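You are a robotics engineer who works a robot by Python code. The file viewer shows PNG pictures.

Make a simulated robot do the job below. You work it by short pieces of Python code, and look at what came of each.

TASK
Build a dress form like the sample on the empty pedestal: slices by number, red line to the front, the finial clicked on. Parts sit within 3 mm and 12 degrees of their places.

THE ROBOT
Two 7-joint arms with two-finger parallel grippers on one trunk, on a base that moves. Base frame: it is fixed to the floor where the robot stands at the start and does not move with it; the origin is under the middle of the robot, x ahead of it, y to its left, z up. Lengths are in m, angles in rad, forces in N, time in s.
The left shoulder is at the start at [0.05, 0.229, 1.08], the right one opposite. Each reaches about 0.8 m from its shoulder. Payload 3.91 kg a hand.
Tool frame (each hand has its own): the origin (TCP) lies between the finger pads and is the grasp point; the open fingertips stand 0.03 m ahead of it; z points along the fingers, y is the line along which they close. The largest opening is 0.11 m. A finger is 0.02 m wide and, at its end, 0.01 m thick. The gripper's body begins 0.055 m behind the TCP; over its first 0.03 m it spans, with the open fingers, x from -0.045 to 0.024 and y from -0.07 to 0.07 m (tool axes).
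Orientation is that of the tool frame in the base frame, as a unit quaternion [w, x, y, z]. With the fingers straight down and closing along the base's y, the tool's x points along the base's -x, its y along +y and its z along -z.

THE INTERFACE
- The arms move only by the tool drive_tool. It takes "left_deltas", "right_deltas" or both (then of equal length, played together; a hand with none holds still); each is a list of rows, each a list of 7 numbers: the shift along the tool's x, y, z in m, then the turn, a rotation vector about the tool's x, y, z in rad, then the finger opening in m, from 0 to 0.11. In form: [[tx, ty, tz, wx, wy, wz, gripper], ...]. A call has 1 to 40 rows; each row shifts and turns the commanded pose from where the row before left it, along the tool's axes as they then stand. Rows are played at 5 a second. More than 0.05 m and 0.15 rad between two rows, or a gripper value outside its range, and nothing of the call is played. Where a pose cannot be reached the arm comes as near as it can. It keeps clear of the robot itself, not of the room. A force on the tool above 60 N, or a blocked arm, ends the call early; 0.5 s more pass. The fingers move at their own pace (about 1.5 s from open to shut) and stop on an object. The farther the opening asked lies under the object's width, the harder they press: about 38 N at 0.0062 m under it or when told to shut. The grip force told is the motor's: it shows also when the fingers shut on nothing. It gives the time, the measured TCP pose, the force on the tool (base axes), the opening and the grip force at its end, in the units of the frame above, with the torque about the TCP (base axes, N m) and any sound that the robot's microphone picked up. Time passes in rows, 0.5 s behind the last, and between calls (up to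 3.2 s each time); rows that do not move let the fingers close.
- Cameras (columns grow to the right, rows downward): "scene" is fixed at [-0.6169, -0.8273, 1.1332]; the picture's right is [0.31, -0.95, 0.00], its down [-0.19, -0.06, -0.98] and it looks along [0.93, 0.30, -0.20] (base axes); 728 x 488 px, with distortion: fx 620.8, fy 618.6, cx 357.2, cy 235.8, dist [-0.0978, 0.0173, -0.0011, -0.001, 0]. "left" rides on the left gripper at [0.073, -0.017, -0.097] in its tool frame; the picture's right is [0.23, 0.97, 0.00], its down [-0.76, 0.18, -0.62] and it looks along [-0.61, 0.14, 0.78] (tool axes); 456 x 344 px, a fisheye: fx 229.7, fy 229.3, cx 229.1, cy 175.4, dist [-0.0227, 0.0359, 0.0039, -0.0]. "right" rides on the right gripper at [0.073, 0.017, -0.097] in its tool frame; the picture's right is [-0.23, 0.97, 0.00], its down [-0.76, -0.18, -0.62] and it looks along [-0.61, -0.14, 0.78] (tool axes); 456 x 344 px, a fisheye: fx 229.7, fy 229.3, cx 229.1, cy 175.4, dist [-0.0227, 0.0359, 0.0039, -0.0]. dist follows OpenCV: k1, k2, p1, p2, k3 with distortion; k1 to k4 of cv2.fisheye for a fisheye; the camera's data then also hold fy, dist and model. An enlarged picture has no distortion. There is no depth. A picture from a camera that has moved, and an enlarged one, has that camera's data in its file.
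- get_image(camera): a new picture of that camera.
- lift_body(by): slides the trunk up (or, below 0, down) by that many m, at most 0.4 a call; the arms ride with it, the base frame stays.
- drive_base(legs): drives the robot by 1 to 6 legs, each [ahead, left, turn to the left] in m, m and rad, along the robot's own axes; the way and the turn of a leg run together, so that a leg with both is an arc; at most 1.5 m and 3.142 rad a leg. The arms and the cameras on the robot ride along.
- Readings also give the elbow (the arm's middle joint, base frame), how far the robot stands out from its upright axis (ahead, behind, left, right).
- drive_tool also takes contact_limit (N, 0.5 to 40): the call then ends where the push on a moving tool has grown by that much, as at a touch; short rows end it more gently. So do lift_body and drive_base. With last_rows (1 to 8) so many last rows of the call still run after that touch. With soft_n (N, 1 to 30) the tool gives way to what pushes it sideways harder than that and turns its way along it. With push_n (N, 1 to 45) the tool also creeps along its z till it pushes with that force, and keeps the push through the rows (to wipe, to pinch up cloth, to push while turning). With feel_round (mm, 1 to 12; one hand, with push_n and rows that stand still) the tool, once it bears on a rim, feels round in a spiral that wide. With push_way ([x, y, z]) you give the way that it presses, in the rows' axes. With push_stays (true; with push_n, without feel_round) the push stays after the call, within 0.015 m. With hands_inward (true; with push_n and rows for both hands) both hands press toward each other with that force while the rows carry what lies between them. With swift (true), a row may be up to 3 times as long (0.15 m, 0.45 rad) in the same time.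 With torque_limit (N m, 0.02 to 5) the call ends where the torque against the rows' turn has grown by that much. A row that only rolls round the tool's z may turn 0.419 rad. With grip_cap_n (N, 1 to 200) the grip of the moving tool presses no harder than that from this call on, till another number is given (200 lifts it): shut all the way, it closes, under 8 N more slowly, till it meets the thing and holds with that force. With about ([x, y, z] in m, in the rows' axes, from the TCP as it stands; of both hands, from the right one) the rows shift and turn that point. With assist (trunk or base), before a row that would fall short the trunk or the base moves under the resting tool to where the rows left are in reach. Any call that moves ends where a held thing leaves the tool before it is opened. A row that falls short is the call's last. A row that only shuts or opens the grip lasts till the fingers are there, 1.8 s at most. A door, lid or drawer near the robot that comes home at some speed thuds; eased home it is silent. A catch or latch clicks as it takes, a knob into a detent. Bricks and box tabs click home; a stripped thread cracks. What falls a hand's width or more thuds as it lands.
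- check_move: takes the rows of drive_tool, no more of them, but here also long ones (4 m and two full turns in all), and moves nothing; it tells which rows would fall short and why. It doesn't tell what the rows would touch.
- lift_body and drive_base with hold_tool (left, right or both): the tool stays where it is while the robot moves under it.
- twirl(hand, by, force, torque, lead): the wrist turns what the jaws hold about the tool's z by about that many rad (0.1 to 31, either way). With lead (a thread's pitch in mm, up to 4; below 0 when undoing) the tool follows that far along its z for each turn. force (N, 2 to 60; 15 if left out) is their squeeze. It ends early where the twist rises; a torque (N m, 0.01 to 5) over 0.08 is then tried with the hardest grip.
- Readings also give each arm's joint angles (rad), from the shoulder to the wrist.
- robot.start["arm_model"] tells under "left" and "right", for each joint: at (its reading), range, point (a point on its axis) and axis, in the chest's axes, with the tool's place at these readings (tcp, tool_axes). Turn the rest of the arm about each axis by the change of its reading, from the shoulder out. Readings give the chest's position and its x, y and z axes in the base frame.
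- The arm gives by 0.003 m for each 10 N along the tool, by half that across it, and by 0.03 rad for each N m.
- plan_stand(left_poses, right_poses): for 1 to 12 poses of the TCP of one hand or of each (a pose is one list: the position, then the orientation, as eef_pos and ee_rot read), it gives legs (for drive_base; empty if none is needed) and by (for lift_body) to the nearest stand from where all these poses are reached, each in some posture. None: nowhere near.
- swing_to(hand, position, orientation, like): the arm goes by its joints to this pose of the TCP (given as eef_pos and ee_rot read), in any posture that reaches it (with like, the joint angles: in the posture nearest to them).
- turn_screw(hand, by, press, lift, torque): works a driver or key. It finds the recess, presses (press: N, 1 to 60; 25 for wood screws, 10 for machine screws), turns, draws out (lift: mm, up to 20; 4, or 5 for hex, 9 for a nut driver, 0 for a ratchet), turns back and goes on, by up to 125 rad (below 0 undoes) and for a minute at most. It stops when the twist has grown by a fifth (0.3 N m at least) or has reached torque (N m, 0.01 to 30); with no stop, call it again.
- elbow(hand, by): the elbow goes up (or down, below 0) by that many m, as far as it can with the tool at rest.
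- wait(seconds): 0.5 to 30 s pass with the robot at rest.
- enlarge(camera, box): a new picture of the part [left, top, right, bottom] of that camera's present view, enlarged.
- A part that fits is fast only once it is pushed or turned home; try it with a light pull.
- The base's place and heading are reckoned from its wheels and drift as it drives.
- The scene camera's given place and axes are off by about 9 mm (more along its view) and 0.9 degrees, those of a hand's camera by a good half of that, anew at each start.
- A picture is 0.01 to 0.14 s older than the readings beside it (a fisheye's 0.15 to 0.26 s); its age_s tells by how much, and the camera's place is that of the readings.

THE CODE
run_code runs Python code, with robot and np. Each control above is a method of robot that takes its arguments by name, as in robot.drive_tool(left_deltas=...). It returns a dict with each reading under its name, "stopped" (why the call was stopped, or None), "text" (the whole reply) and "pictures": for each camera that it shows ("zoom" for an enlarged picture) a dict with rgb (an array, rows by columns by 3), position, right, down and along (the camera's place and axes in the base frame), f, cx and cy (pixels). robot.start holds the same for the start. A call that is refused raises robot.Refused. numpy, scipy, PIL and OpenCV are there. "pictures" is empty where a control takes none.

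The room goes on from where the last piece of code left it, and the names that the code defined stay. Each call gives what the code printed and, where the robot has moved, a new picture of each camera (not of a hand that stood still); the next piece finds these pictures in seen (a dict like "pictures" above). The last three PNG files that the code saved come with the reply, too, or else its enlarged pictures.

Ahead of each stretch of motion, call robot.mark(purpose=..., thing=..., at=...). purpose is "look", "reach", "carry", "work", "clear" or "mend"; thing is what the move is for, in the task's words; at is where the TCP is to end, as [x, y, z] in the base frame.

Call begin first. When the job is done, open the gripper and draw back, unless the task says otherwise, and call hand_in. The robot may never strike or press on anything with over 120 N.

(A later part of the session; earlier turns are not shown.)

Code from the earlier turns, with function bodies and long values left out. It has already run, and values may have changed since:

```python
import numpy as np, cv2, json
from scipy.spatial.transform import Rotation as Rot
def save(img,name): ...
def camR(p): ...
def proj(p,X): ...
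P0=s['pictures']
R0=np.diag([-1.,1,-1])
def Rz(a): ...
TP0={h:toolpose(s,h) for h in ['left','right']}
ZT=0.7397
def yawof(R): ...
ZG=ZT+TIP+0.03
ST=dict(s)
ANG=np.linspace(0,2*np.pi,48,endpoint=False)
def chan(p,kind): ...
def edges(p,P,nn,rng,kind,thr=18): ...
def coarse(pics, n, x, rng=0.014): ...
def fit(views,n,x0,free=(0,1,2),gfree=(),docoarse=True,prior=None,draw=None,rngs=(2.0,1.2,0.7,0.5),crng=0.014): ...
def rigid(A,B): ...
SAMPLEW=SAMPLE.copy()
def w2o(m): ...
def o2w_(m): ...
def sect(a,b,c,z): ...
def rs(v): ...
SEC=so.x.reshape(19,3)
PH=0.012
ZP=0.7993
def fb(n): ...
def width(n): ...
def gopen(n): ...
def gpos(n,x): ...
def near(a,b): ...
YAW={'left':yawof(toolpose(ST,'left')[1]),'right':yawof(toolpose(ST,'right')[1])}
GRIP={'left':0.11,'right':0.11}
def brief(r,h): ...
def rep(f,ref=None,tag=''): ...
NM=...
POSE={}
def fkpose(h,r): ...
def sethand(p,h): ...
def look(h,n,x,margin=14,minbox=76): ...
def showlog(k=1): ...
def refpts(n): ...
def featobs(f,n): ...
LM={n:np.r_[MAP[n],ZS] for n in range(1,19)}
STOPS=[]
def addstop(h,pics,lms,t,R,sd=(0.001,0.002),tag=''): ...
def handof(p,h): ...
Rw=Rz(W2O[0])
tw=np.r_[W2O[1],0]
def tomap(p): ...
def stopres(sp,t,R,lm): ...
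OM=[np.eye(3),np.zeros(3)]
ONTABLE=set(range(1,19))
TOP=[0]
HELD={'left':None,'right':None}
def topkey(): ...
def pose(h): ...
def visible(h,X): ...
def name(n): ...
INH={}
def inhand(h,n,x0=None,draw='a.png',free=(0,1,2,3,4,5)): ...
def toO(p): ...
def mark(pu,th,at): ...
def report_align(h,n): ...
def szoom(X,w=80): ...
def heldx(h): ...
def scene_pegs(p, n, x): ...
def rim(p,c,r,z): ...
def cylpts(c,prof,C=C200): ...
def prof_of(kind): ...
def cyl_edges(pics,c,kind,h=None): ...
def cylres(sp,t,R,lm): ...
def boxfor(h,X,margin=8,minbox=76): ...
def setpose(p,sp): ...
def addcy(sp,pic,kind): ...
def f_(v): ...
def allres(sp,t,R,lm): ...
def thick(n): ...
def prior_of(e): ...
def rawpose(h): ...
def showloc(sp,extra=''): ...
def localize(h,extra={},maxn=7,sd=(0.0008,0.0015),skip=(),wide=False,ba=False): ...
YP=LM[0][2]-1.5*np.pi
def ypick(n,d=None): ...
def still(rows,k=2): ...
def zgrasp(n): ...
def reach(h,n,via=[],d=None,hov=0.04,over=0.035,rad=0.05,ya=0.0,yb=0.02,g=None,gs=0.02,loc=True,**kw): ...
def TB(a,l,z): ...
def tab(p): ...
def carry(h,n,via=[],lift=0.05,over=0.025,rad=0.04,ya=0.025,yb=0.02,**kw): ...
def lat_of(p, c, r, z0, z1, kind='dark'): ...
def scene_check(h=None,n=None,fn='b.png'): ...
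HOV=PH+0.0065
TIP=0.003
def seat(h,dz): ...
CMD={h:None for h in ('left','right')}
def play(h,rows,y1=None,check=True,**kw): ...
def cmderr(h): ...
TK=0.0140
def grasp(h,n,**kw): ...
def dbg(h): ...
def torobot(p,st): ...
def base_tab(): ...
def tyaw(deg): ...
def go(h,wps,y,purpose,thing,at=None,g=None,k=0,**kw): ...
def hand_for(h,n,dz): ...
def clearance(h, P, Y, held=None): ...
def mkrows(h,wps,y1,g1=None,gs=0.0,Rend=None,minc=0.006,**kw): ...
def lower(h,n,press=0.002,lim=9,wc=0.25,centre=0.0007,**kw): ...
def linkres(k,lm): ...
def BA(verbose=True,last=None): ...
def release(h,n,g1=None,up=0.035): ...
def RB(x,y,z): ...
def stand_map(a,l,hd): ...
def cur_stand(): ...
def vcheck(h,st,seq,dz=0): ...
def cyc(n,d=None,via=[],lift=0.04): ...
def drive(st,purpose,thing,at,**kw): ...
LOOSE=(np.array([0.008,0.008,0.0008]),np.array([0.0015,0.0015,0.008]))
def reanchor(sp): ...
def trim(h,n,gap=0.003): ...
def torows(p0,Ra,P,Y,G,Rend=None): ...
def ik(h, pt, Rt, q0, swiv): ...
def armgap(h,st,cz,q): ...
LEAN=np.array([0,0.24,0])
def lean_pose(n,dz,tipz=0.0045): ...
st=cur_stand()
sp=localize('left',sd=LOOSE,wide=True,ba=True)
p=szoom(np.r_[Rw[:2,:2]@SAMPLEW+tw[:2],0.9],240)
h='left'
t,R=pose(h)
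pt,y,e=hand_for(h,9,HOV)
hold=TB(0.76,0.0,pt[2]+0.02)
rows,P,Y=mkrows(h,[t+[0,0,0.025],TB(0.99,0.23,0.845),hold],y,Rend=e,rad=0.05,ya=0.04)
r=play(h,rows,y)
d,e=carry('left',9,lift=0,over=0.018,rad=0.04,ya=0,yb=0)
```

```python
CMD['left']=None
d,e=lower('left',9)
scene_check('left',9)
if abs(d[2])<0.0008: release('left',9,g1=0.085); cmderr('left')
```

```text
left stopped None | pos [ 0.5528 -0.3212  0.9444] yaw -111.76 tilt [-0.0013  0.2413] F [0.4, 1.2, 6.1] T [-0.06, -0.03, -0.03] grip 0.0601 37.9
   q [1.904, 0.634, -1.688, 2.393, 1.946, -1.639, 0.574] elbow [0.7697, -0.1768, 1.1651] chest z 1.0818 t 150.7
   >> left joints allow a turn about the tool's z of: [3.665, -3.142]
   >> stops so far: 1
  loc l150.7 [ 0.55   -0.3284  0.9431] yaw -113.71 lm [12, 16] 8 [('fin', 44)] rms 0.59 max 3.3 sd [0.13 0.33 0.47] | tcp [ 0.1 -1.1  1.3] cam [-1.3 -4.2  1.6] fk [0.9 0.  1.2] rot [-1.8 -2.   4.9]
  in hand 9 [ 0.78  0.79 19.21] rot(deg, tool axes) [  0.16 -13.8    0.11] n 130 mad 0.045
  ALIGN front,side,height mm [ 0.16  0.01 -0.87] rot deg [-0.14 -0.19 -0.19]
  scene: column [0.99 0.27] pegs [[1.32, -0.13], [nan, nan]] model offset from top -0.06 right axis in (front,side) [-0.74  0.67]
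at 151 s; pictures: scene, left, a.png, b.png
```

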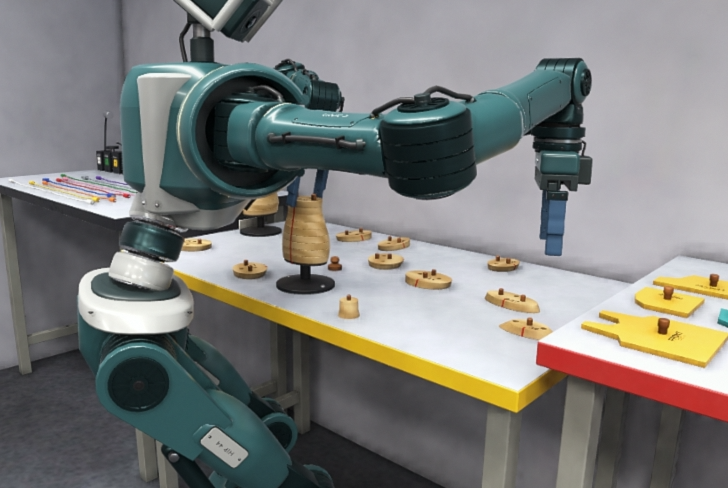

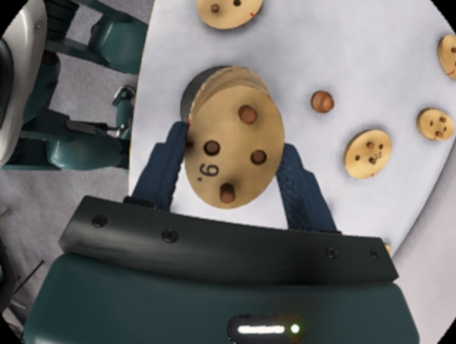

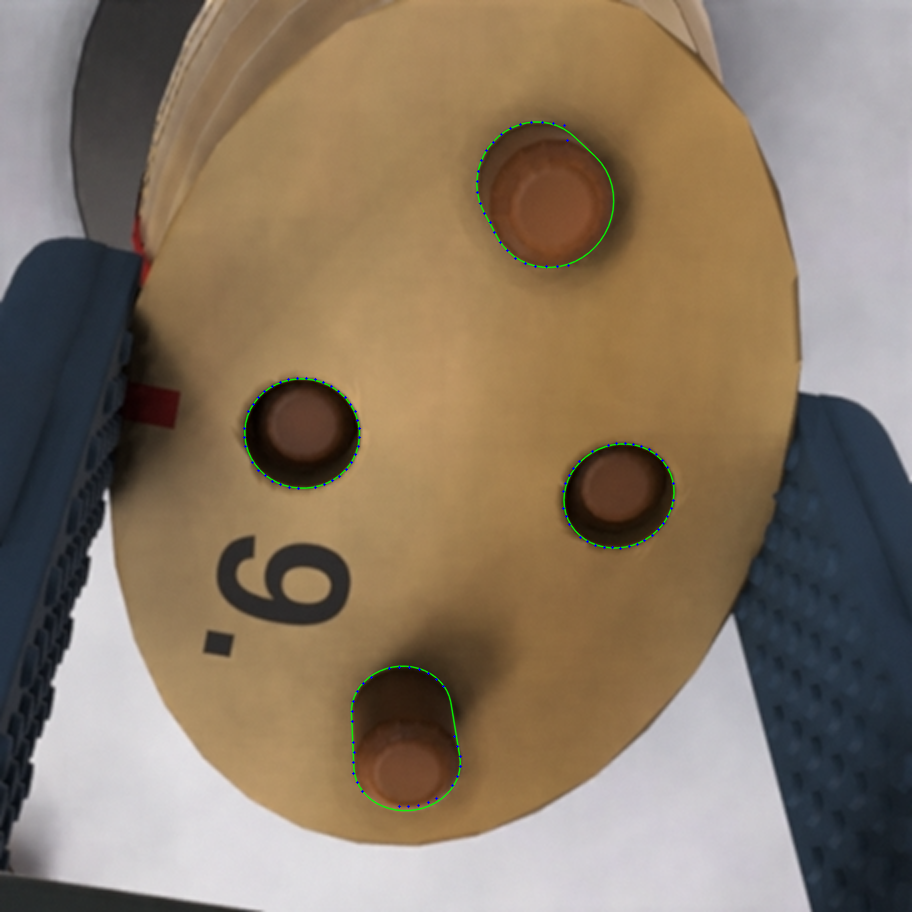

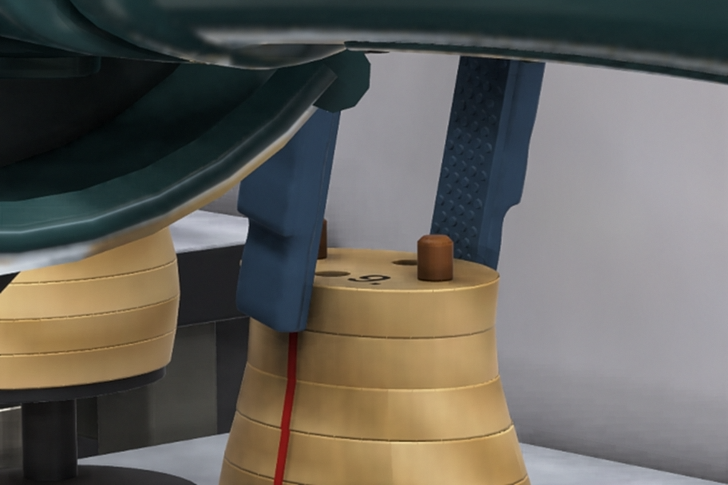

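```python
release('left',9,g1=0.085)
t,R=pose('left'); hd=base_tab()[1]
go('left',[t+[0.006,0.004,0.008],RB(0.33,0.27,0.99)],YAW['left']+np.radians(45),'reach','slice 11',g=gopen(11),gs=0.05,ya=0.015,Rend=np.zeros(3),w=0.12)
R2=stand_map(0.341,-0.103,22)
print(np.degrees([ypick(k)-tyaw(0) for k in (10,11,12,13,14)]))
print(vcheck('right',R2,cyc(10,via=[(TB(0.78,-0.16,1.0),YP+0.3)])))
print(vcheck('right',R2,[(TB(0.78,-0.16,1.0),YP+0.3)]+cyc(12,lift=0.15,via=[(TB(0.78,-0.069,1.02),YP+0.5)])))
print(vcheck('right',R2,[(TB(0.78,-0.16,1.0),YP+0.3)]+cyc(14,lift=0.2)))
print(vcheck('left',R2,cyc(11,lift=0.2)))
print(vcheck('left',R2,cyc(13,d=-204.5,lift=0.2)))
print(vcheck('left',R2,[(TB(0.6,0.3,0.95),YP)]+cyc(13,d=155.5,lift=0.2)))
```

```text
left stopped None | pos [ 0.5527 -0.3211  0.9773] yaw -111.85 tilt [-0.0011  0.2414] F [1.3, 0.1, 0.1] T [-0.03, 0.01, -0.01] grip 0.0853 0.1
   q [1.967, 0.644, -1.613, 2.368, 2.059, -1.693, 0.555] elbow [0.7622, -0.1705, 1.1824] chest z 1.0817 t 153.1
   >> left joints allow a turn about the tool's z of: [3.665, -3.316]
   >> stops so far: 1
  BA rms 0.33 slice top z 0.7535 plate z 0.7997
  loc l153.1 [ 0.5496 -0.3277  0.9772] yaw -113.61 lm [11, 12, 16, 109] 15 [('fin', 44)] rms 0.42 max 1.8 sd [0.06 0.08 0.14] | tcp [ 0.5 -1.7  0.1] cam [ 0.4 -2.8  1.4] fk [1.  0.2 0.8] rot [-1.3  0.8  2.7]
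  PLACED 9 front,side mm [0.16 0.05] yaw 0.13 z over plate 125.69 free fit z 125.73 expected 126.0 tilt [-0.09 -0.12]
  gaps: stack 19 sample 299 mm
rows 11
left stopped None | pos [ 0.7012 -0.29    0.9905] yaw -65.35 tilt [0.0038 0.0023] F [0.1, 0.3, 0.0] T [-0.04, -0.04, -0.02] grip 0.0973 0.1
   q [2.004, 1.227, -1.672, 2.238, 1.881, -1.719, 0.693] elbow [0.7601, -0.0009, 1.1292] chest z 1.0794 t 155.7
   >> left joints allow a turn about the tool's z of: [3.665, -2.269]
   >> stops so far: 1
[  -5.20787041   63.32754784   37.37134748 -245.11101966  -90.99534495]
every row is in reach
every row is in reach
every row is in reach
every row is in reach
every row is in reach
left hand would fall short: row 3, 4, 5, 6 (row 3: joint 7 at its end (1 is at the shoulder); short by 0.059 m and 0.942 rad; another posture of the arm reaches the last pose; with assist the robot looks for a place from which the rows are in reach)
at 156 s; pictures: scene, left, a.png
```

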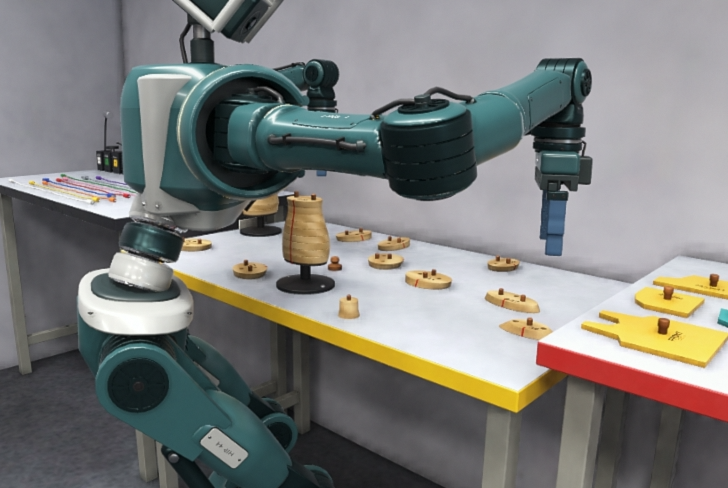

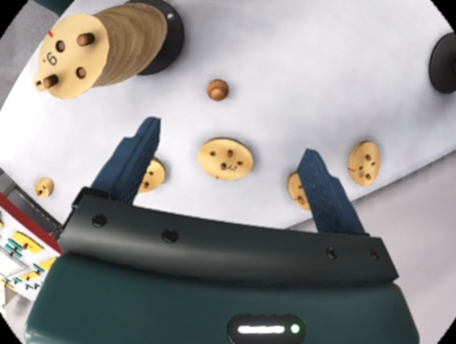

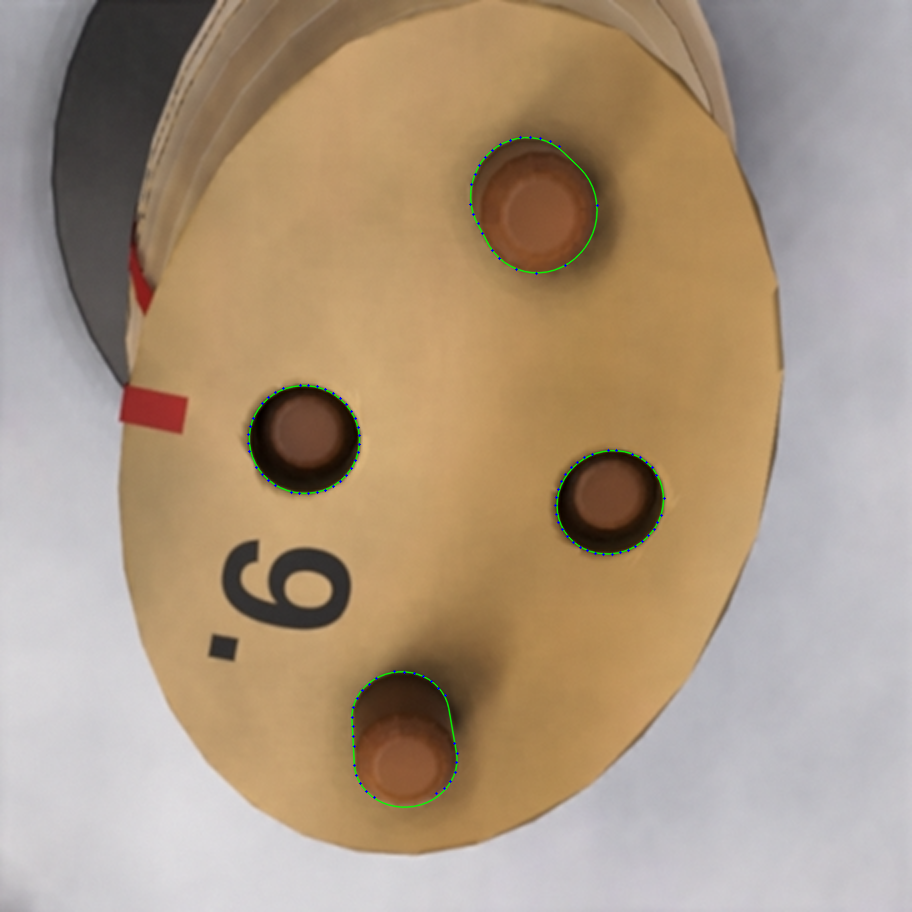

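```python
r=drive(R2,'reach','slice 10',np.r_[LM[10][:2],ZG]); print(base_tab(),tab(pose('left')[0]),tab(pose('right')[0]))
if not r['stopped']:
    reach('right',10,over=0.05,loc=False)
    sp=localize('right',sd=LOOSE,wide=True,ba=True); reanchor(sp); print(np.round((pose('right')[0]-np.r_[gpos(10,LM[10]),zgrasp(10)+0.04])*1e3,1))
```

```text
leg [0.0, 0.0, 0.7905964703706179]
None [0.2728, -0.2372, -0.036] t 158.0 ['stops so far: 1']
(array([ 0.338, -0.105]), np.float64(20.59072605684502)) [0.556 0.266] [ 0.874 -0.331]
  gaps: stack 249 sample 593 mm
rows 10
right stopped None | pos [ 0.863  -0.6848  0.811 ] yaw -27.77 tilt [0.001  0.0039] F [-0.6, 0.5, 0.5] T [-0.03, -0.03, -0.02] grip 0.0874 0.1
   q [1.36, 0.642, -1.351, 0.623, -1.744, 1.494, -2.723] elbow [0.5655, -0.646, 1.0298] chest z 1.0794 t 160.5
   >> right joints allow a turn about the tool's z of: [5.76, -0.175]
   >> stops so far: 1
  BA rms 0.33 slice top z 0.7535 plate z 0.7997
  loc r160.5 [ 0.8491 -0.7028  0.8112] yaw -29.39 lm [] 0 [] rms 0.0 max 0.0 sd [8.  8.  0.8] | tcp [ 0.8  1.1 -0.2] cam [ 0.6 -0.4  0.9] fk [-0.7 -0.4 -0.3] rot [0. 0. 0.]
  odometry off by [0. 0. 0.] 0.0 -> stand (array([ 0.338, -0.105]), np.float64(20.59072605684502))
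[ 1.  -0.2 -1.3]
at 161 s; pictures: scene, right, left, 649_zoom.png
```

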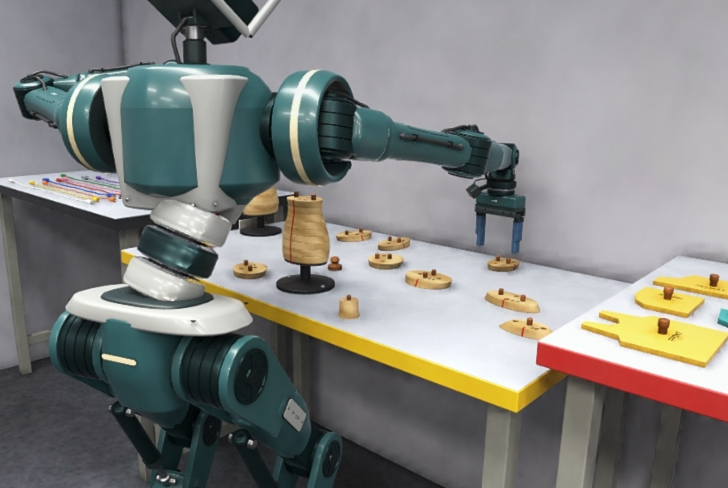

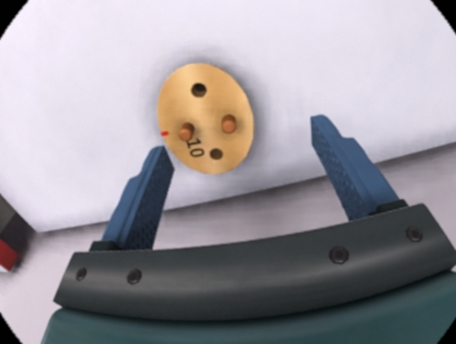

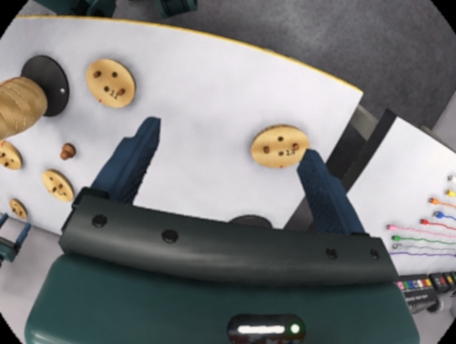

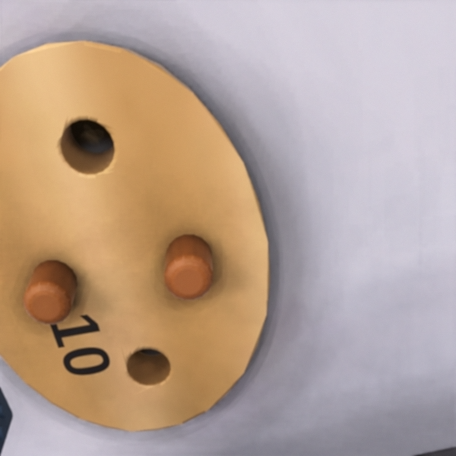

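```python
def spin_om(deg):
    c=np.r_[cur_stand()[:2],0]; A=Rz(np.radians(deg)); OM[0]=A@OM[0]; OM[1]=A@(OM[1]-c)+c; POSE.clear()
STOPS.pop(); spin_om(1.7)
spl=localize('left',sd=LOOSE,wide=True); reanchor(spl); POSE.pop('right',None)
sp=localize('right',sd=LOOSE,wide=True,ba=True); reanchor(sp); print(np.round((pose('right')[0]-np.r_[gpos(10,LM[10]),zgrasp(10)+0.04])*1e3,1))
```

```text
loc l160.5 [0.6161 0.022  0.9899] yaw -21.25 lm [10, 11, 13, 14] 15 [] rms 0.36 max 1.0 sd [0.22 0.1  0.11] | tcp [0.7 0.2 1.2] cam [-0.1 -1.4  1.9] fk [-0.3 -0.9  0.1] rot [-0.2 -0.1  2.1]
  odometry off by [-0.   0.7 -0.8] -0.12 -> stand (array([ 0.337, -0.104]), np.float64(22.168768575057197))
  BA rms 0.33 slice top z 0.7535 plate z 0.7997
  loc r160.5 [ 0.8624 -0.6848  0.8115] yaw -27.74 lm [10] 4 [] rms 0.24 max 0.6 sd [0.13 0.15 0.31] | tcp [-0.4  0.7 -0.5] cam [-0.5 -0.8  0.6] fk [-1.9 -0.8 -0.6] rot [-0.   0.1 -1.2]
  odometry off by [1.2 0.5 0.3] 0.07 -> stand (array([ 0.338, -0.104]), np.float64(22.238606183851378))
[14.3 17.8 -1. ]
at 161 s; pictures: 654_zoom.png, 655_zoom.png, 657_zoom.png
```

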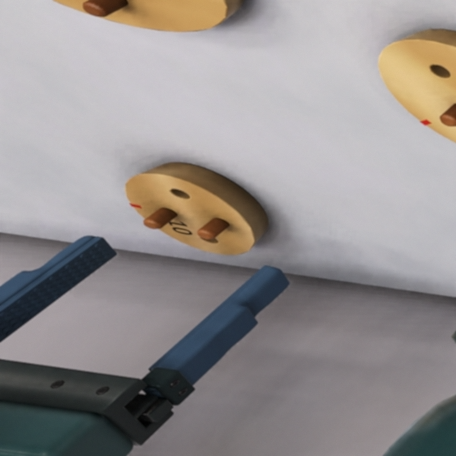

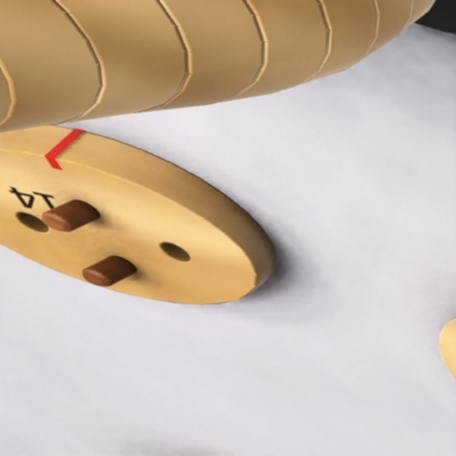

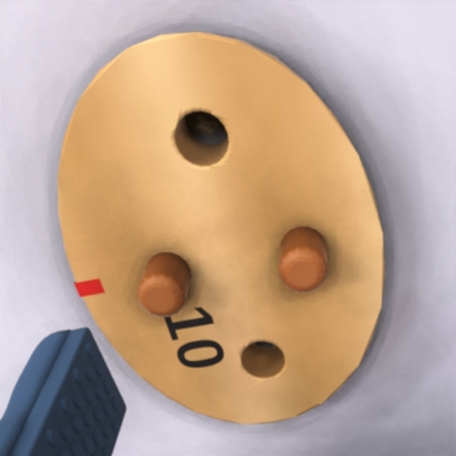

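```python
def _grasp(h,n,lim=None,tip=None):
    tip=TIP if tip is None else tip
    x=LM[n]; y=near(x[2]-1.5*np.pi,YAW[h]); g=gpos(n,x); zg=x[3]-TK+tip+0.03; off=np.linalg.norm(pose(h)[0][:2]-g)
    rows,P,Y=mkrows(h,[np.r_[g,zg+(0.02 if off<0.006 else 0.03)],np.r_[g,zg]],y,rad=0.01,v=0.02,yb=0.01)
    mark('reach',name(n),np.r_[g,zg]); rows=rows+[[0.,0,0,0,0,0,0.0]]*2
    r=play(h,rows,y,**({} if lim is None else dict(contact_limit=lim)))
    if r['stopped']: raise RuntimeError('stopped')
    HELD[h]=n; ONTABLE.discard(n); f=inhand(h,n,LM[n])
    assert abs(r[h+'_grip_width']-width(n))<0.008, 'width'
grasp('right',10)
d,e=carry('right',10,lift=0.05,over=0.026,rad=0.06,via=[TB(0.78,-0.147,1.0)]); cmderr('right')
scene_check('right',10)
```

```text
gaps: stack 322 sample 576 mm
right stopped None | pos [ 0.848  -0.7042  0.7745] yaw -29.66 tilt [-0.0024 -0.0014] F [0.4, -0.9, 0.2] T [-0.01, 0.01, 0.01] grip 0.0663 37.5
   q [1.285, 0.682, -1.347, 0.634, -1.733, 1.415, -2.717] elbow [0.5542, -0.6582, 1.0137] chest z 1.0794 t 162.9
   >> right joints allow a turn about the tool's z of: [5.76, -0.175]
   >> stops so far: 1
  in hand 10 [ 0.88  1.95 19.77] rot(deg, tool axes) [ 0.2  -0.   -0.19] n 108 mad 0.047
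  gaps: stack 27 sample 399 mm
rows 18
right stopped None | pos [ 0.5501 -0.324   0.9748] yaw -114.08 tilt [-0.0034 -0.0022] F [0.4, -0.6, -1.4] T [-0.04, -0.02, -0.06] grip 0.0656 36.7
   q [1.744, 0.543, -1.396, 2.299, -1.286, 1.67, 0.597] elbow [0.5856, -0.6197, 1.1326] chest z 1.0815 t 167.0
   >> right joints allow a turn about the tool's z of: [3.316, -3.665]
   >> stops so far: 1
  loc r167.0 [ 0.5502 -0.3233  0.9758] yaw -114.02 lm [12, 14] 8 [('rim', 60), ('fin', 45)] rms 0.25 max 1.0 sd [0.24 0.19 0.23] | tcp [-0.1  0.3 -1. ] cam [-1.3  0.4  1.6] fk [0.3 0.2 0.8] rot [-0.   0.4 -0.5]
  in hand 10 [ 0.98  1.77 19.74] rot(deg, tool axes) [ 0.39 -0.12 -0.15] n 143 mad 0.031
  ALIGN front,side,height mm [ 0.78 -0.59 16.69] rot deg [ 0.19 -0.16 -0.13]
  actual-cmd mm [-0.1  0.7 -1.4] mrad [-1.1 -0.6 -0.8]
  scene: column [0.83 0.24] pegs [[nan, nan], [nan, nan]] model offset from top -0.98 right axis in (front,side) [-0.74  0.67]
at 167 s; pictures: scene, right, a.png, b.png
```

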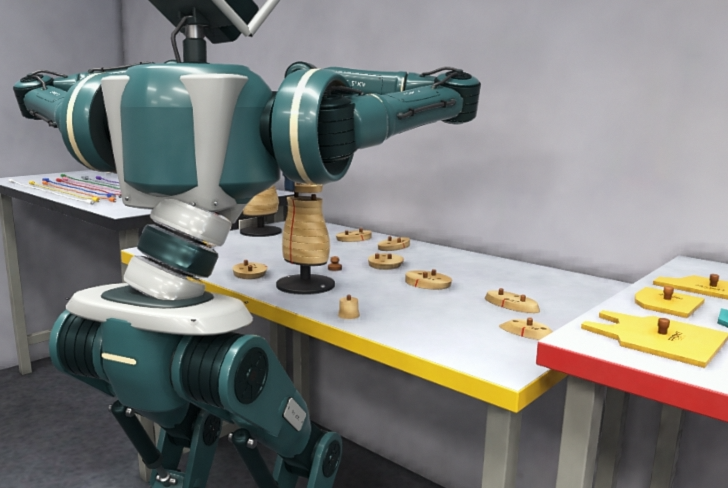

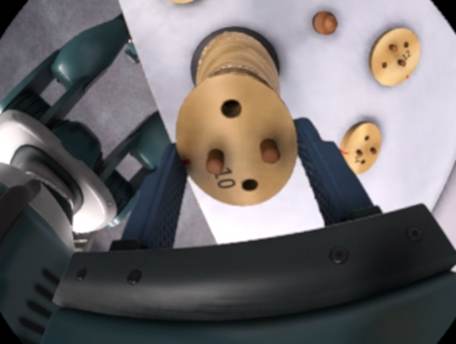

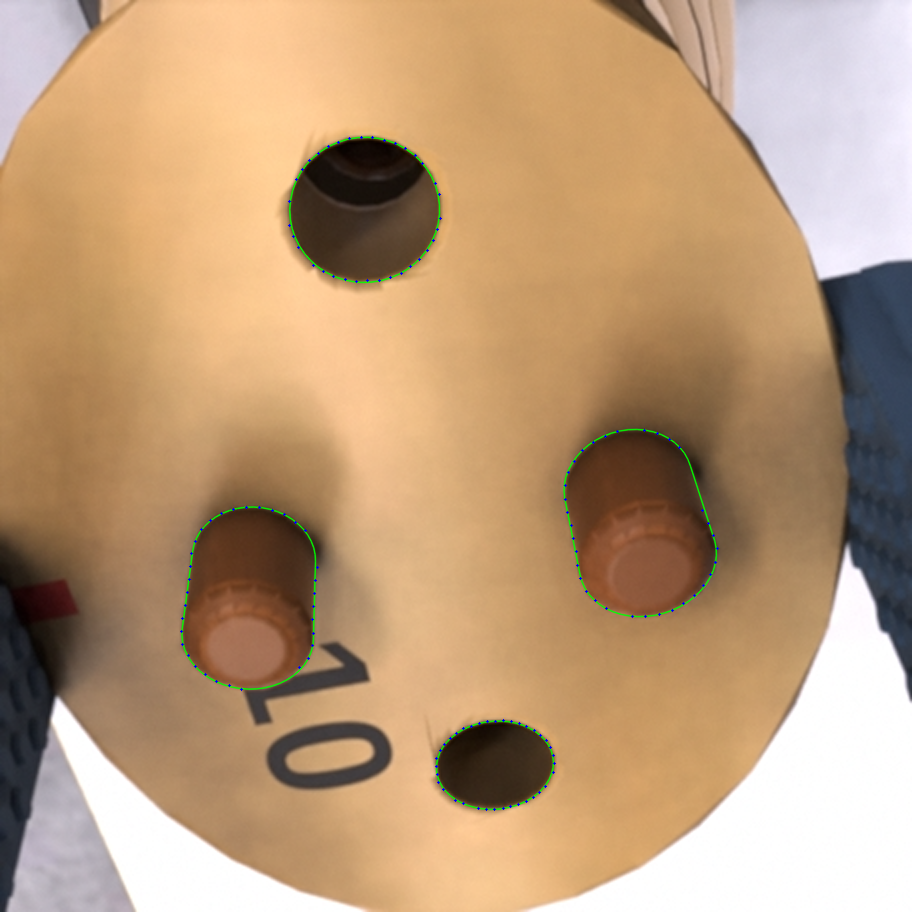

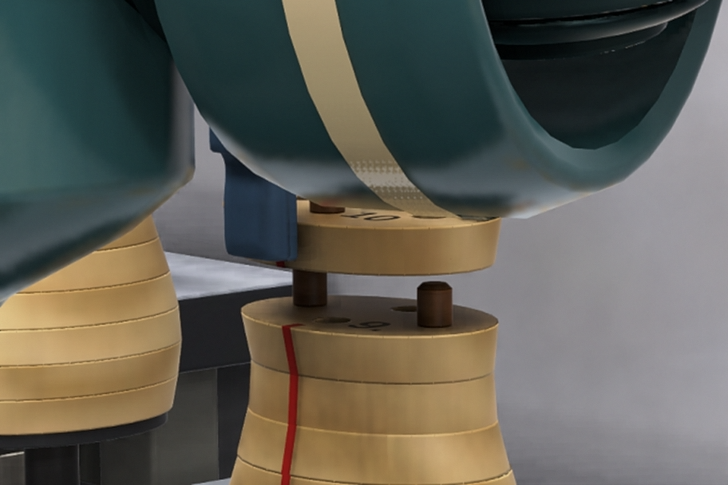

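```python
d,e=lower('right',10)
scene_check('right',10)
if -0.0012<d[2]<0.0007: release('right',10,g1=0.09); cmderr('right')
```

```text
right stopped None | pos [ 0.5516 -0.3253  0.9598] yaw -113.99 tilt [-0.0034 -0.0022] F [-0.1, -0.9, 5.8] T [-0.03, 0.01, 0.01] grip 0.0656 36.9
   q [1.709, 0.545, -1.429, 2.313, -1.34, 1.651, 0.599] elbow [0.5836, -0.6187, 1.1231] chest z 1.0816 t 169.4
   >> right joints allow a turn about the tool's z of: [2.443, -3.665]
   >> stops so far: 1
  loc r169.4 [ 0.5508 -0.3236  0.9591] yaw -113.96 lm [12, 14] 8 [('rim', 58), ('fin', 41)] rms 0.27 max 1.0 sd [0.22 0.18 0.23] | tcp [ 0.8 -0.8  0.7] cam [-0.9  0.3  1.7] fk [0.  0.4 0.5] rot [-0.8 -0.3 -0.5]
  in hand 10 [ 0.98  1.78 19.77] rot(deg, tool axes) [ 0.41 -0.12 -0.16] n 140 mad 0.034
  ALIGN front,side,height mm [ 0.18 -0.6  -0.03] rot deg [ 0.25 -0.24 -0.06]
  scene: column [0.82 0.22] pegs [[nan, nan], [nan, nan]] model offset from top -0.53 right axis in (front,side) [-0.74  0.67]
right stopped None | pos [ 0.5504 -0.3234  0.9922] yaw -113.99 tilt [-0.0034 -0.0022] F [0.0, -0.2, -0.5] T [-0.01, 0.03, -0.02] grip 0.0896 0.0
   q [1.766, 0.538, -1.361, 2.279, -1.241, 1.695, 0.593] elbow [0.5836, -0.6166, 1.1409] chest z 1.0815 t 171.8
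   >> right joints allow a turn about the tool's z of: [3.316, -3.665]
   >> stops so far: 1
  BA rms 0.32 slice top z 0.7535 plate z 0.7997
  loc r171.8 [ 0.5505 -0.3228  0.9914] yaw -113.97 lm [12, 110] 8 [('rim', 56), ('fin', 48)] rms 0.28 max 1.1 sd [0.08 0.09 0.15] | tcp [-0.2  0.3  0.8] cam [-1.3  0.3  1.9] fk [0.  0.  0.4] rot [-0.1  0.2 -0.8]
  PLACED 10 front,side mm [ 0.22 -0.7 ] yaw 0.08 z over plate 139.72 free fit z 139.69 expected 140.0 tilt [ 0.1 -0.2]
  actual-cmd mm [-0.3  2.  -1.9] mrad [-1.2  0.2  0.1]
at 172 s; pictures: scene, right, b.png, a.png
```

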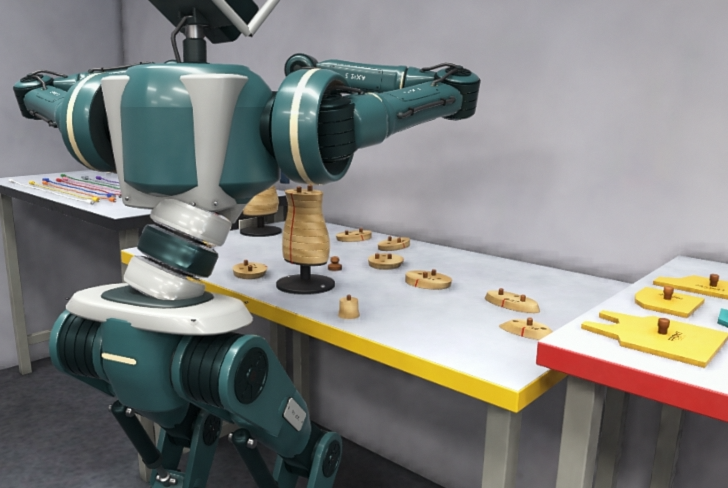

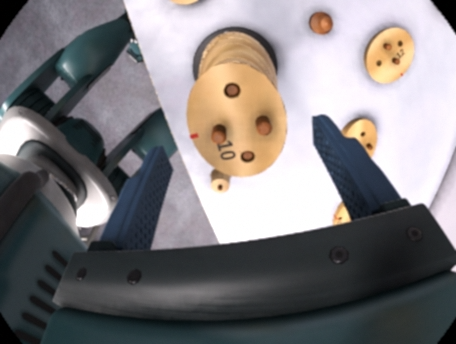

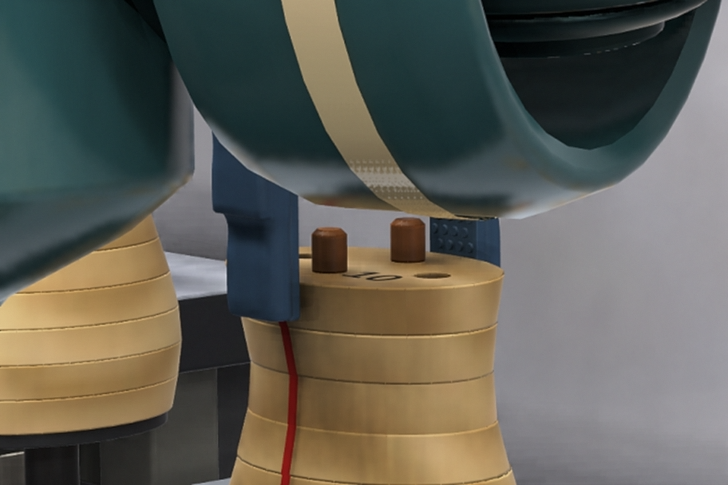

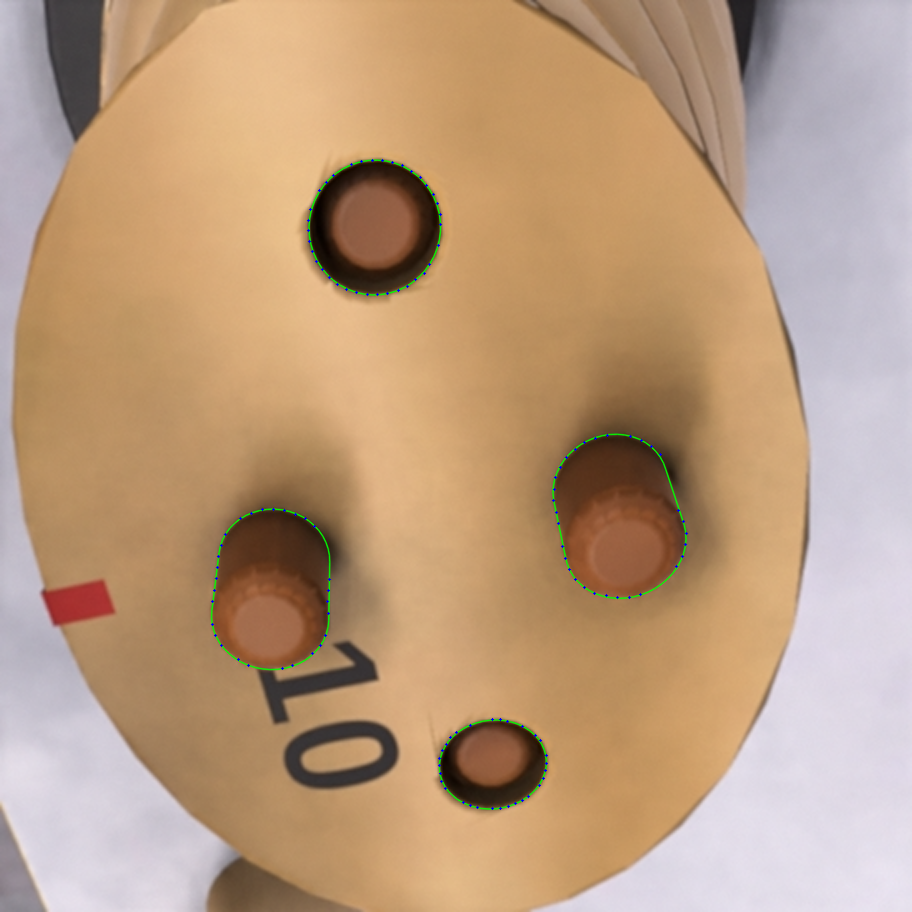

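```python
t,R=pose('right')
reach('right',12,via=[t+[0.01,-0.005,0.008],TB(0.80,-0.08,t[2])],over=0.06,ya=0.04,yb=0.03,rad=0.06); cmderr('right')
t,R=pose('right')
def drawbox(p,t,R,im):
    pts=np.array([[x,y,z] for x in (0.06,0.105) for y in (-0.005,0.04) for z in (-0.13,-0.088)]); uv=proj(p,pts@R.T+t)
    for i in range(8):
        for j in range(i):
            if bin(i^j).count('1')==1: cv2.line(im,tuple(int(a) for a in uv[i]),tuple(int(a) for a in uv[j]),(255,0,0),1)
p=szoom(t+[0,0,0.08],150); im=p['rgb'].copy(); drawbox(p,t,R,im); save(im,'a.png')
p=boxfor('left',np.array([[x,y,z] for x in (-0.05,0.11) for y in (-0.07,0.07) for z in (-0.15,0.03)])@R.T+t); im=p['rgb'].copy(); drawbox(p,t,R,im); save(im,'b.png')
```

```text
gaps: stack 15 sample 348 mm
rows 22
right stopped None | pos [ 0.7817 -0.4353  0.8139] yaw 12.97 tilt [ 0.0005 -0.004 ] F [1.1, -0.1, 0.7] T [0.02, 0.0, -0.02] grip 0.1047 0.0
   q [1.384, 0.641, -1.541, 1.515, -1.719, 1.478, -2.522] elbow [0.567, -0.6487, 1.0335] chest z 1.082 t 176.7
   >> right joints allow a turn about the tool's z of: [5.585, -0.349]
   >> stops so far: 1
  BA rms 0.32 slice top z 0.7535 plate z 0.7997
  loc r176.7 [ 0.7809 -0.4344  0.8145] yaw 13.04 lm [12] 4 [('fin', 38)] rms 0.31 max 1.1 sd [0.13 0.09 0.17] | tcp [ 0.8  0.1 -0.6] cam [ 1.  -0.9  1.4] fk [ 0.9 -0.8 -0.2] rot [ 0.4  0.1 -1.5]
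  hover error mm [ 0.4 -1.   2. ] -0.07
  actual-cmd mm [0.  0.9 0.2] mrad [-1.4 -3.5 -1.1]
at 177 s; pictures: scene, right, a.png, b.png
```

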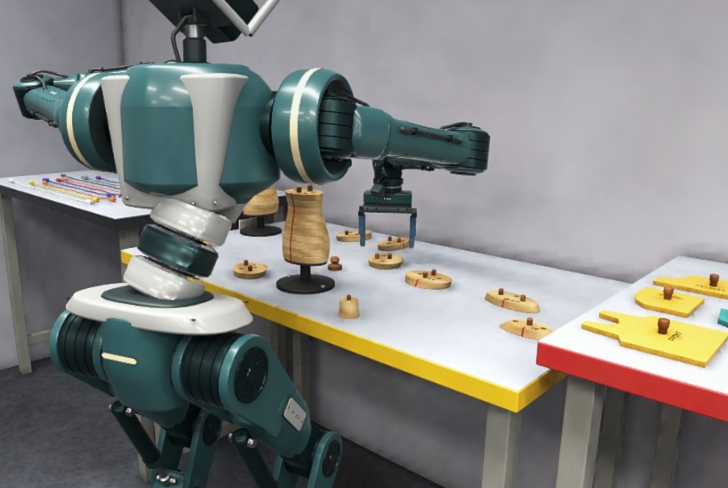

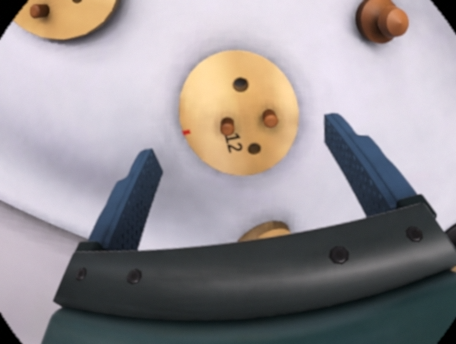

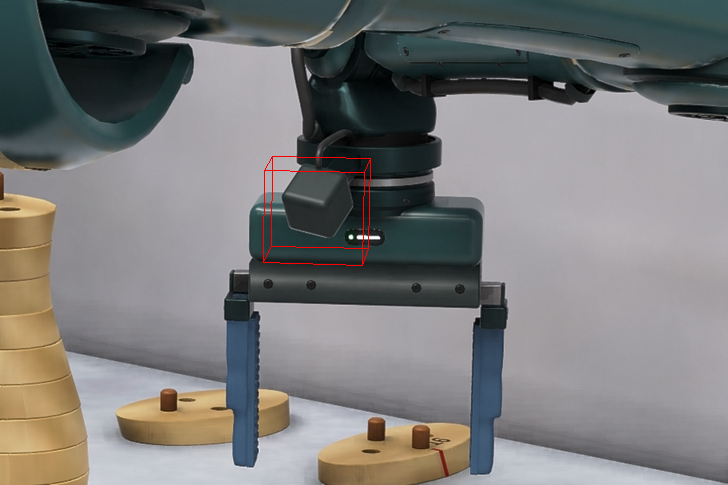

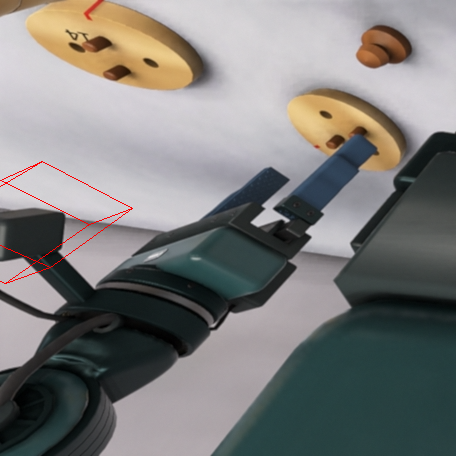

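```python
def clearance(h,P,Y,held=None):
    t0,Ra=pose(h); P=np.vstack([t0,P]); Y=np.r_[near(yawof(Ra),Y[0]),Y]; u=np.linspace(0,len(P)-1,6*len(P)); Pd=np.c_[[np.interp(u,np.arange(len(P)),P[:,k]) for k in range(3)]].T; Yd=np.interp(u,np.arange(len(P)),Y)
    w=max(ST[h+'_grip_width'],GRIP[h])/2; sg=1 if h=='right' else -1
    pts=[[x,y,z] for x in (-0.01,0.01) for y in (-w-0.012,-w,w,w+0.012) for z in (0.03,0.0)]+[[x,y,-0.05] for x in (-0.02,0.02) for y in (-w-0.018,w+0.018)]
    pts+=[[x,y,z] for x in (-0.027,0.024) for y in (-0.058,-0.03,0,0.03,0.058) for z in (-0.055,-0.105)]+[[-0.046,y,z] for y in (-0.018,0.018) for z in (-0.058,-0.105)]+[[0.103,sg*y,z] for y in (0,0.036) for z in (-0.095,-0.13)]
    pts+=[[0.045*np.cos(a),0.045*np.sin(a),z] for a in ANG[::6] for z in (-0.13,-0.19)]
    if held and held<19: pts+=[[SEC[held-1,0]*np.cos(a),w*np.sin(a),0.0325] for a in ANG[::3]]
    elif held: pts+=[[0.02*np.cos(a),0.02*np.sin(a),INH[h][0][2]+thick(held)] for a in ANG[::6]]
    pts=np.array(pts); X=np.concatenate([pts@(Rz(y)@R0).T+p for p,y in zip(Pd,Yd)]); out=[]
    sam=Rw[:2,:2]@SAMPLEW+tw[:2]
    for c,top in [(LM[0][:2],TOP[0]),(sam,20)]:
        d=(X[:,:2]-c)@Rz(LM[0][2])[:2,:2]; best=np.full(len(X),9.)
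        parts=[(SEC[k,1],SEC[k,0],SEC[k,2],ZP+k*TK-0.007,ZP+min(k*TK+0.007,min(top,18)*TK)) for k in range(min(top,18)+1)]
        zt=ZP+min(top,18)*TK
        if top<18: parts.append((0.02,0.006,0,zt,zt+PH) if top%2==0 else (0.006,0.031,0,zt,zt+PH))
        else: parts.append((0.02,0.02,0,zt,zt+{18:PH,19:0.042,20:0.062}[top]))
        parts.append((0.062,0.062,0,ZT,ZT+0.008))
        for b,a,cc,z0,z1 in parts:
            q=np.hypot((d[:,0]-cc)/b,d[:,1]/a); rr=np.hypot(d[:,0]-cc,d[:,1]); dh=np.maximum(rr*(1-1/np.maximum(q,1e-6)),0); dz=np.maximum(np.maximum(z0-X[:,2],X[:,2]-z1),0)
            best=np.minimum(best,np.hypot(dh,dz))
        out.append(best.reshape(len(Pd),-1).min(1))
    far=np.linalg.norm(Pd[:,:2]-LM[0][:2],axis=1)>0.012
    return (out[0][far].min() if far.any() else 9),out[1].min()
POSE.pop('left',None); CMD['left']=None
reach('left',11,over=0.05,yb=0.015,minc=0.025)
```

```text
gaps: stack 21 sample 286 mm
Traceback (most recent call last):
  File "code75", line 26, in <module>
    reach('left',11,over=0.05,yb=0.015,minc=0.025)
    ~~~~~^^^^^^^^^^^^^^^^^^^^^^^^^^^^^^^^^^^^^^^^^
  File "code38", line 12, in reach
    rows,P,Y=mkrows(h,wps,y,g1=gopen(n) if g is None else g,gs=gs,rad=rad,ya=ya,yb=yb,**kw); print('rows',len(rows))
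             ~~~~~~^^^^^^^^^^^^^^^^^^^^^^^^^^^^^^^^^^^^^^^^^^^^^^^^^^^^^^^^^^^^^^^^^^^^^^^^
  File "code53", line 27, in mkrows
    if a<minc or b<0.02: raise RuntimeError('path too near')
                         ^^^^^^^^^^^^^^^^^^^^^^^^^^^^^^^^^^^
RuntimeError: path too near
at 177 s; pictures: none, as the robot has not moved
```

```python
y=ypick(11); g=gpos(11,LM[11]); Rt=Rz(y)@R0
cube=np.array([[0.073,-0.017,-0.097]+camR(P0['left'])@TP0['left'][1]@np.zeros(3)+(np.array([a,b,c])@NM['left'][1]) for a in (-0.013,0.013) for b in (-0.013,0.013) for c in (-0.027,0)])
S=np.vstack([sect(*SEC[k],ZP+k*TK+dz) for k in range(11) for dz in (-0.005,0,0.005)])@Rz(LM[0][2]).T+np.r_[LM[0][:2],0]
for z in (0.772,0.79,0.812,0.85): print(z,round(min(np.linalg.norm(S-x,axis=1).min() for x in cube@Rt.T+np.r_[g,z]),4))
_gpos=gpos
GOFF={11:-0.005}
def gpos(n,x):
    return _gpos(n,x)-GOFF.get(n,0)*(Rz(x[2]-1.5*np.pi)@R0)[:2,0]*-1
print(tab(_gpos(11,LM[11])),tab(gpos(11,LM[11])))
reach('left',11,over=0.05,yb=0.015,minc=0.018)
```

```text
0.772 0.0217
0.79 0.0271
0.812 0.0254
0.85 0.0273
[0.601 0.084] [0.604 0.089]
  gaps: stack 22 sample 286 mm
rows 12
left stopped None | pos [ 0.5943 -0.1726  0.8128] yaw 39.01 tilt [-0.0026  0.0012] F [-0.3, -0.1, -0.8] T [-0.03, 0.01, 0.04] grip 0.0973 0.1
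   q [1.634, 0.506, -1.915, 2.187, 1.431, -1.286, 2.407] elbow [0.6197, 0.1182, 1.0915] chest z 1.0789 t 179.6
   >> left joints allow a turn about the tool's z of: [5.411, -0.524]
   >> stops so far: 1
  BA rms 0.32 slice top z 0.7535 plate z 0.7997
  loc l179.6 [ 0.5932 -0.1716  0.8129] yaw 39.0 lm [11, 15] 7 [('rim', 15), ('fin', 39)] rms 0.35 max 1.3 sd [0.05 0.1  0.15] | tcp [ 0.9 -0.1 -0.1] cam [-0.6 -0.4  0.3] fk [ 0.8  0.2 -0.6] rot [ 0.6 -0.9  0.2]
  hover error mm [-1.1 -1.3  0.4] -0.04
at 180 s; pictures: scene, left, 706_zoom.png, 707_zoom.png, 708_zoom.png
```

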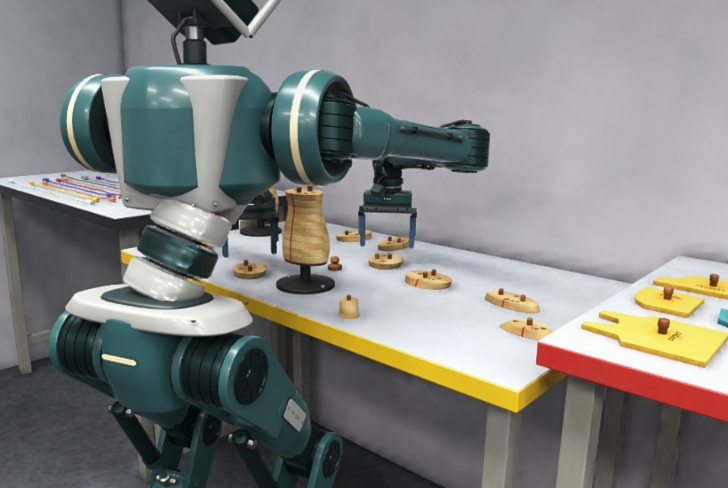

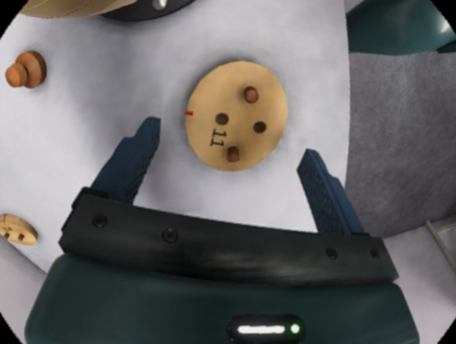

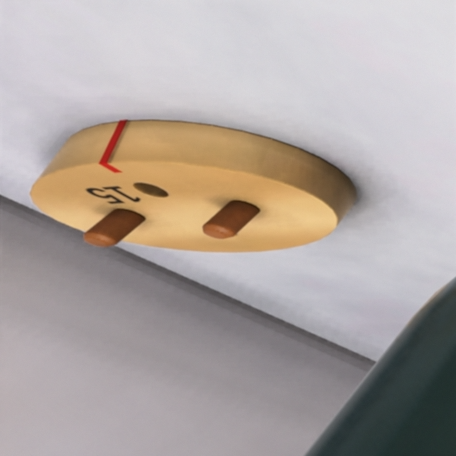

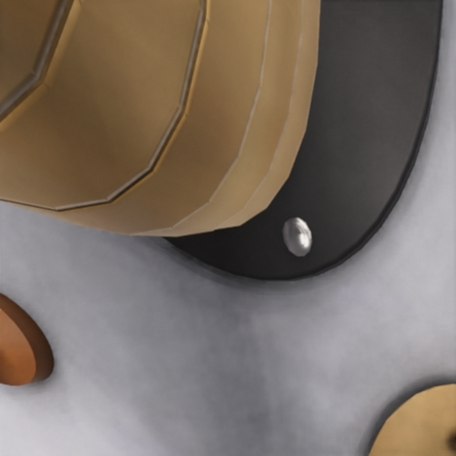

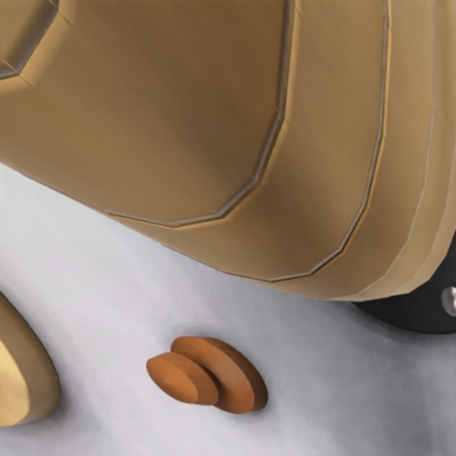

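```python
grasp('left',11)
t,R=pose('left')
d,e=carry('left',11,lift=0.03,over=0.026,rad=0.05,via=[TB(0.606,0.105,0.90),TB(0.61,0.10,1.015)],ya=0.03,yb=0.04,minc=0.015); cmderr('left')
scene_check('left',11)
```

```text
gaps: stack 19 sample 338 mm
left stopped None | pos [ 0.5963 -0.17    0.7726] yaw 39.01 tilt [ 0.0044 -0.0005] F [0.0, 0.4, 0.9] T [-0.01, 0.02, -0.01] grip 0.076 38.0
   q [1.555, 0.49, -1.988, 2.136, 1.319, -1.222, 2.409] elbow [0.6209, 0.1089, 1.072] chest z 1.0816 t 181.8
   >> left joints allow a turn about the tool's z of: [5.411, -0.698]
   >> stops so far: 1
  in hand 11 [ 5.95  3.94 18.82] rot(deg, tool axes) [-0.58 -0.12 -0.11] n 113 mad 0.059
  gaps: stack 19 sample 313 mm
rows 25
left stopped None | pos [ 0.5489 -0.3273  0.9898] yaw -113.83 tilt [0.0078 0.0027] F [0.5, 1.1, -0.8] T [-0.02, 0.02, -0.03] grip 0.076 38.1
   q [1.848, 0.003, -1.47, 1.861, 1.874, -1.588, -0.077] elbow [0.6295, -0.0377, 1.1693] chest z 1.0828 t 187.3
   >> left joints allow a turn about the tool's z of: [2.967, -3.665]
   >> stops so far: 1
  loc l187.3 [ 0.5476 -0.3266  0.9895] yaw -113.82 lm [12, 16] 8 [('rim', 61), ('fin', 42)] rms 0.31 max 2.2 sd [0.14 0.32 0.21] | tcp [1.2 0.2 0.3] cam [-0.5 -3.4  0.9] fk [-0.3 -1.9  0.5] rot [-0.4  0.2  0.2]
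  in hand 11 [ 5.97  3.89 18.54] rot(deg, tool axes) [-0.26 -0.27 -0.13] n 151 mad 0.041
  ALIGN front,side,height mm [-0.07 -0.91 17.48] rot deg [ 0.16 -0.25  0.1 ]
  actual-cmd mm [ 0.9  1.2 -1.2] mrad [-1.5 -1.7  2.8]
  scene: column [0.84 0.26] pegs [[nan, nan], [nan, nan]] model offset from top -0.55 right axis in (front,side) [-0.74  0.67]
at 187 s; pictures: scene, left, a.png, b.png
```

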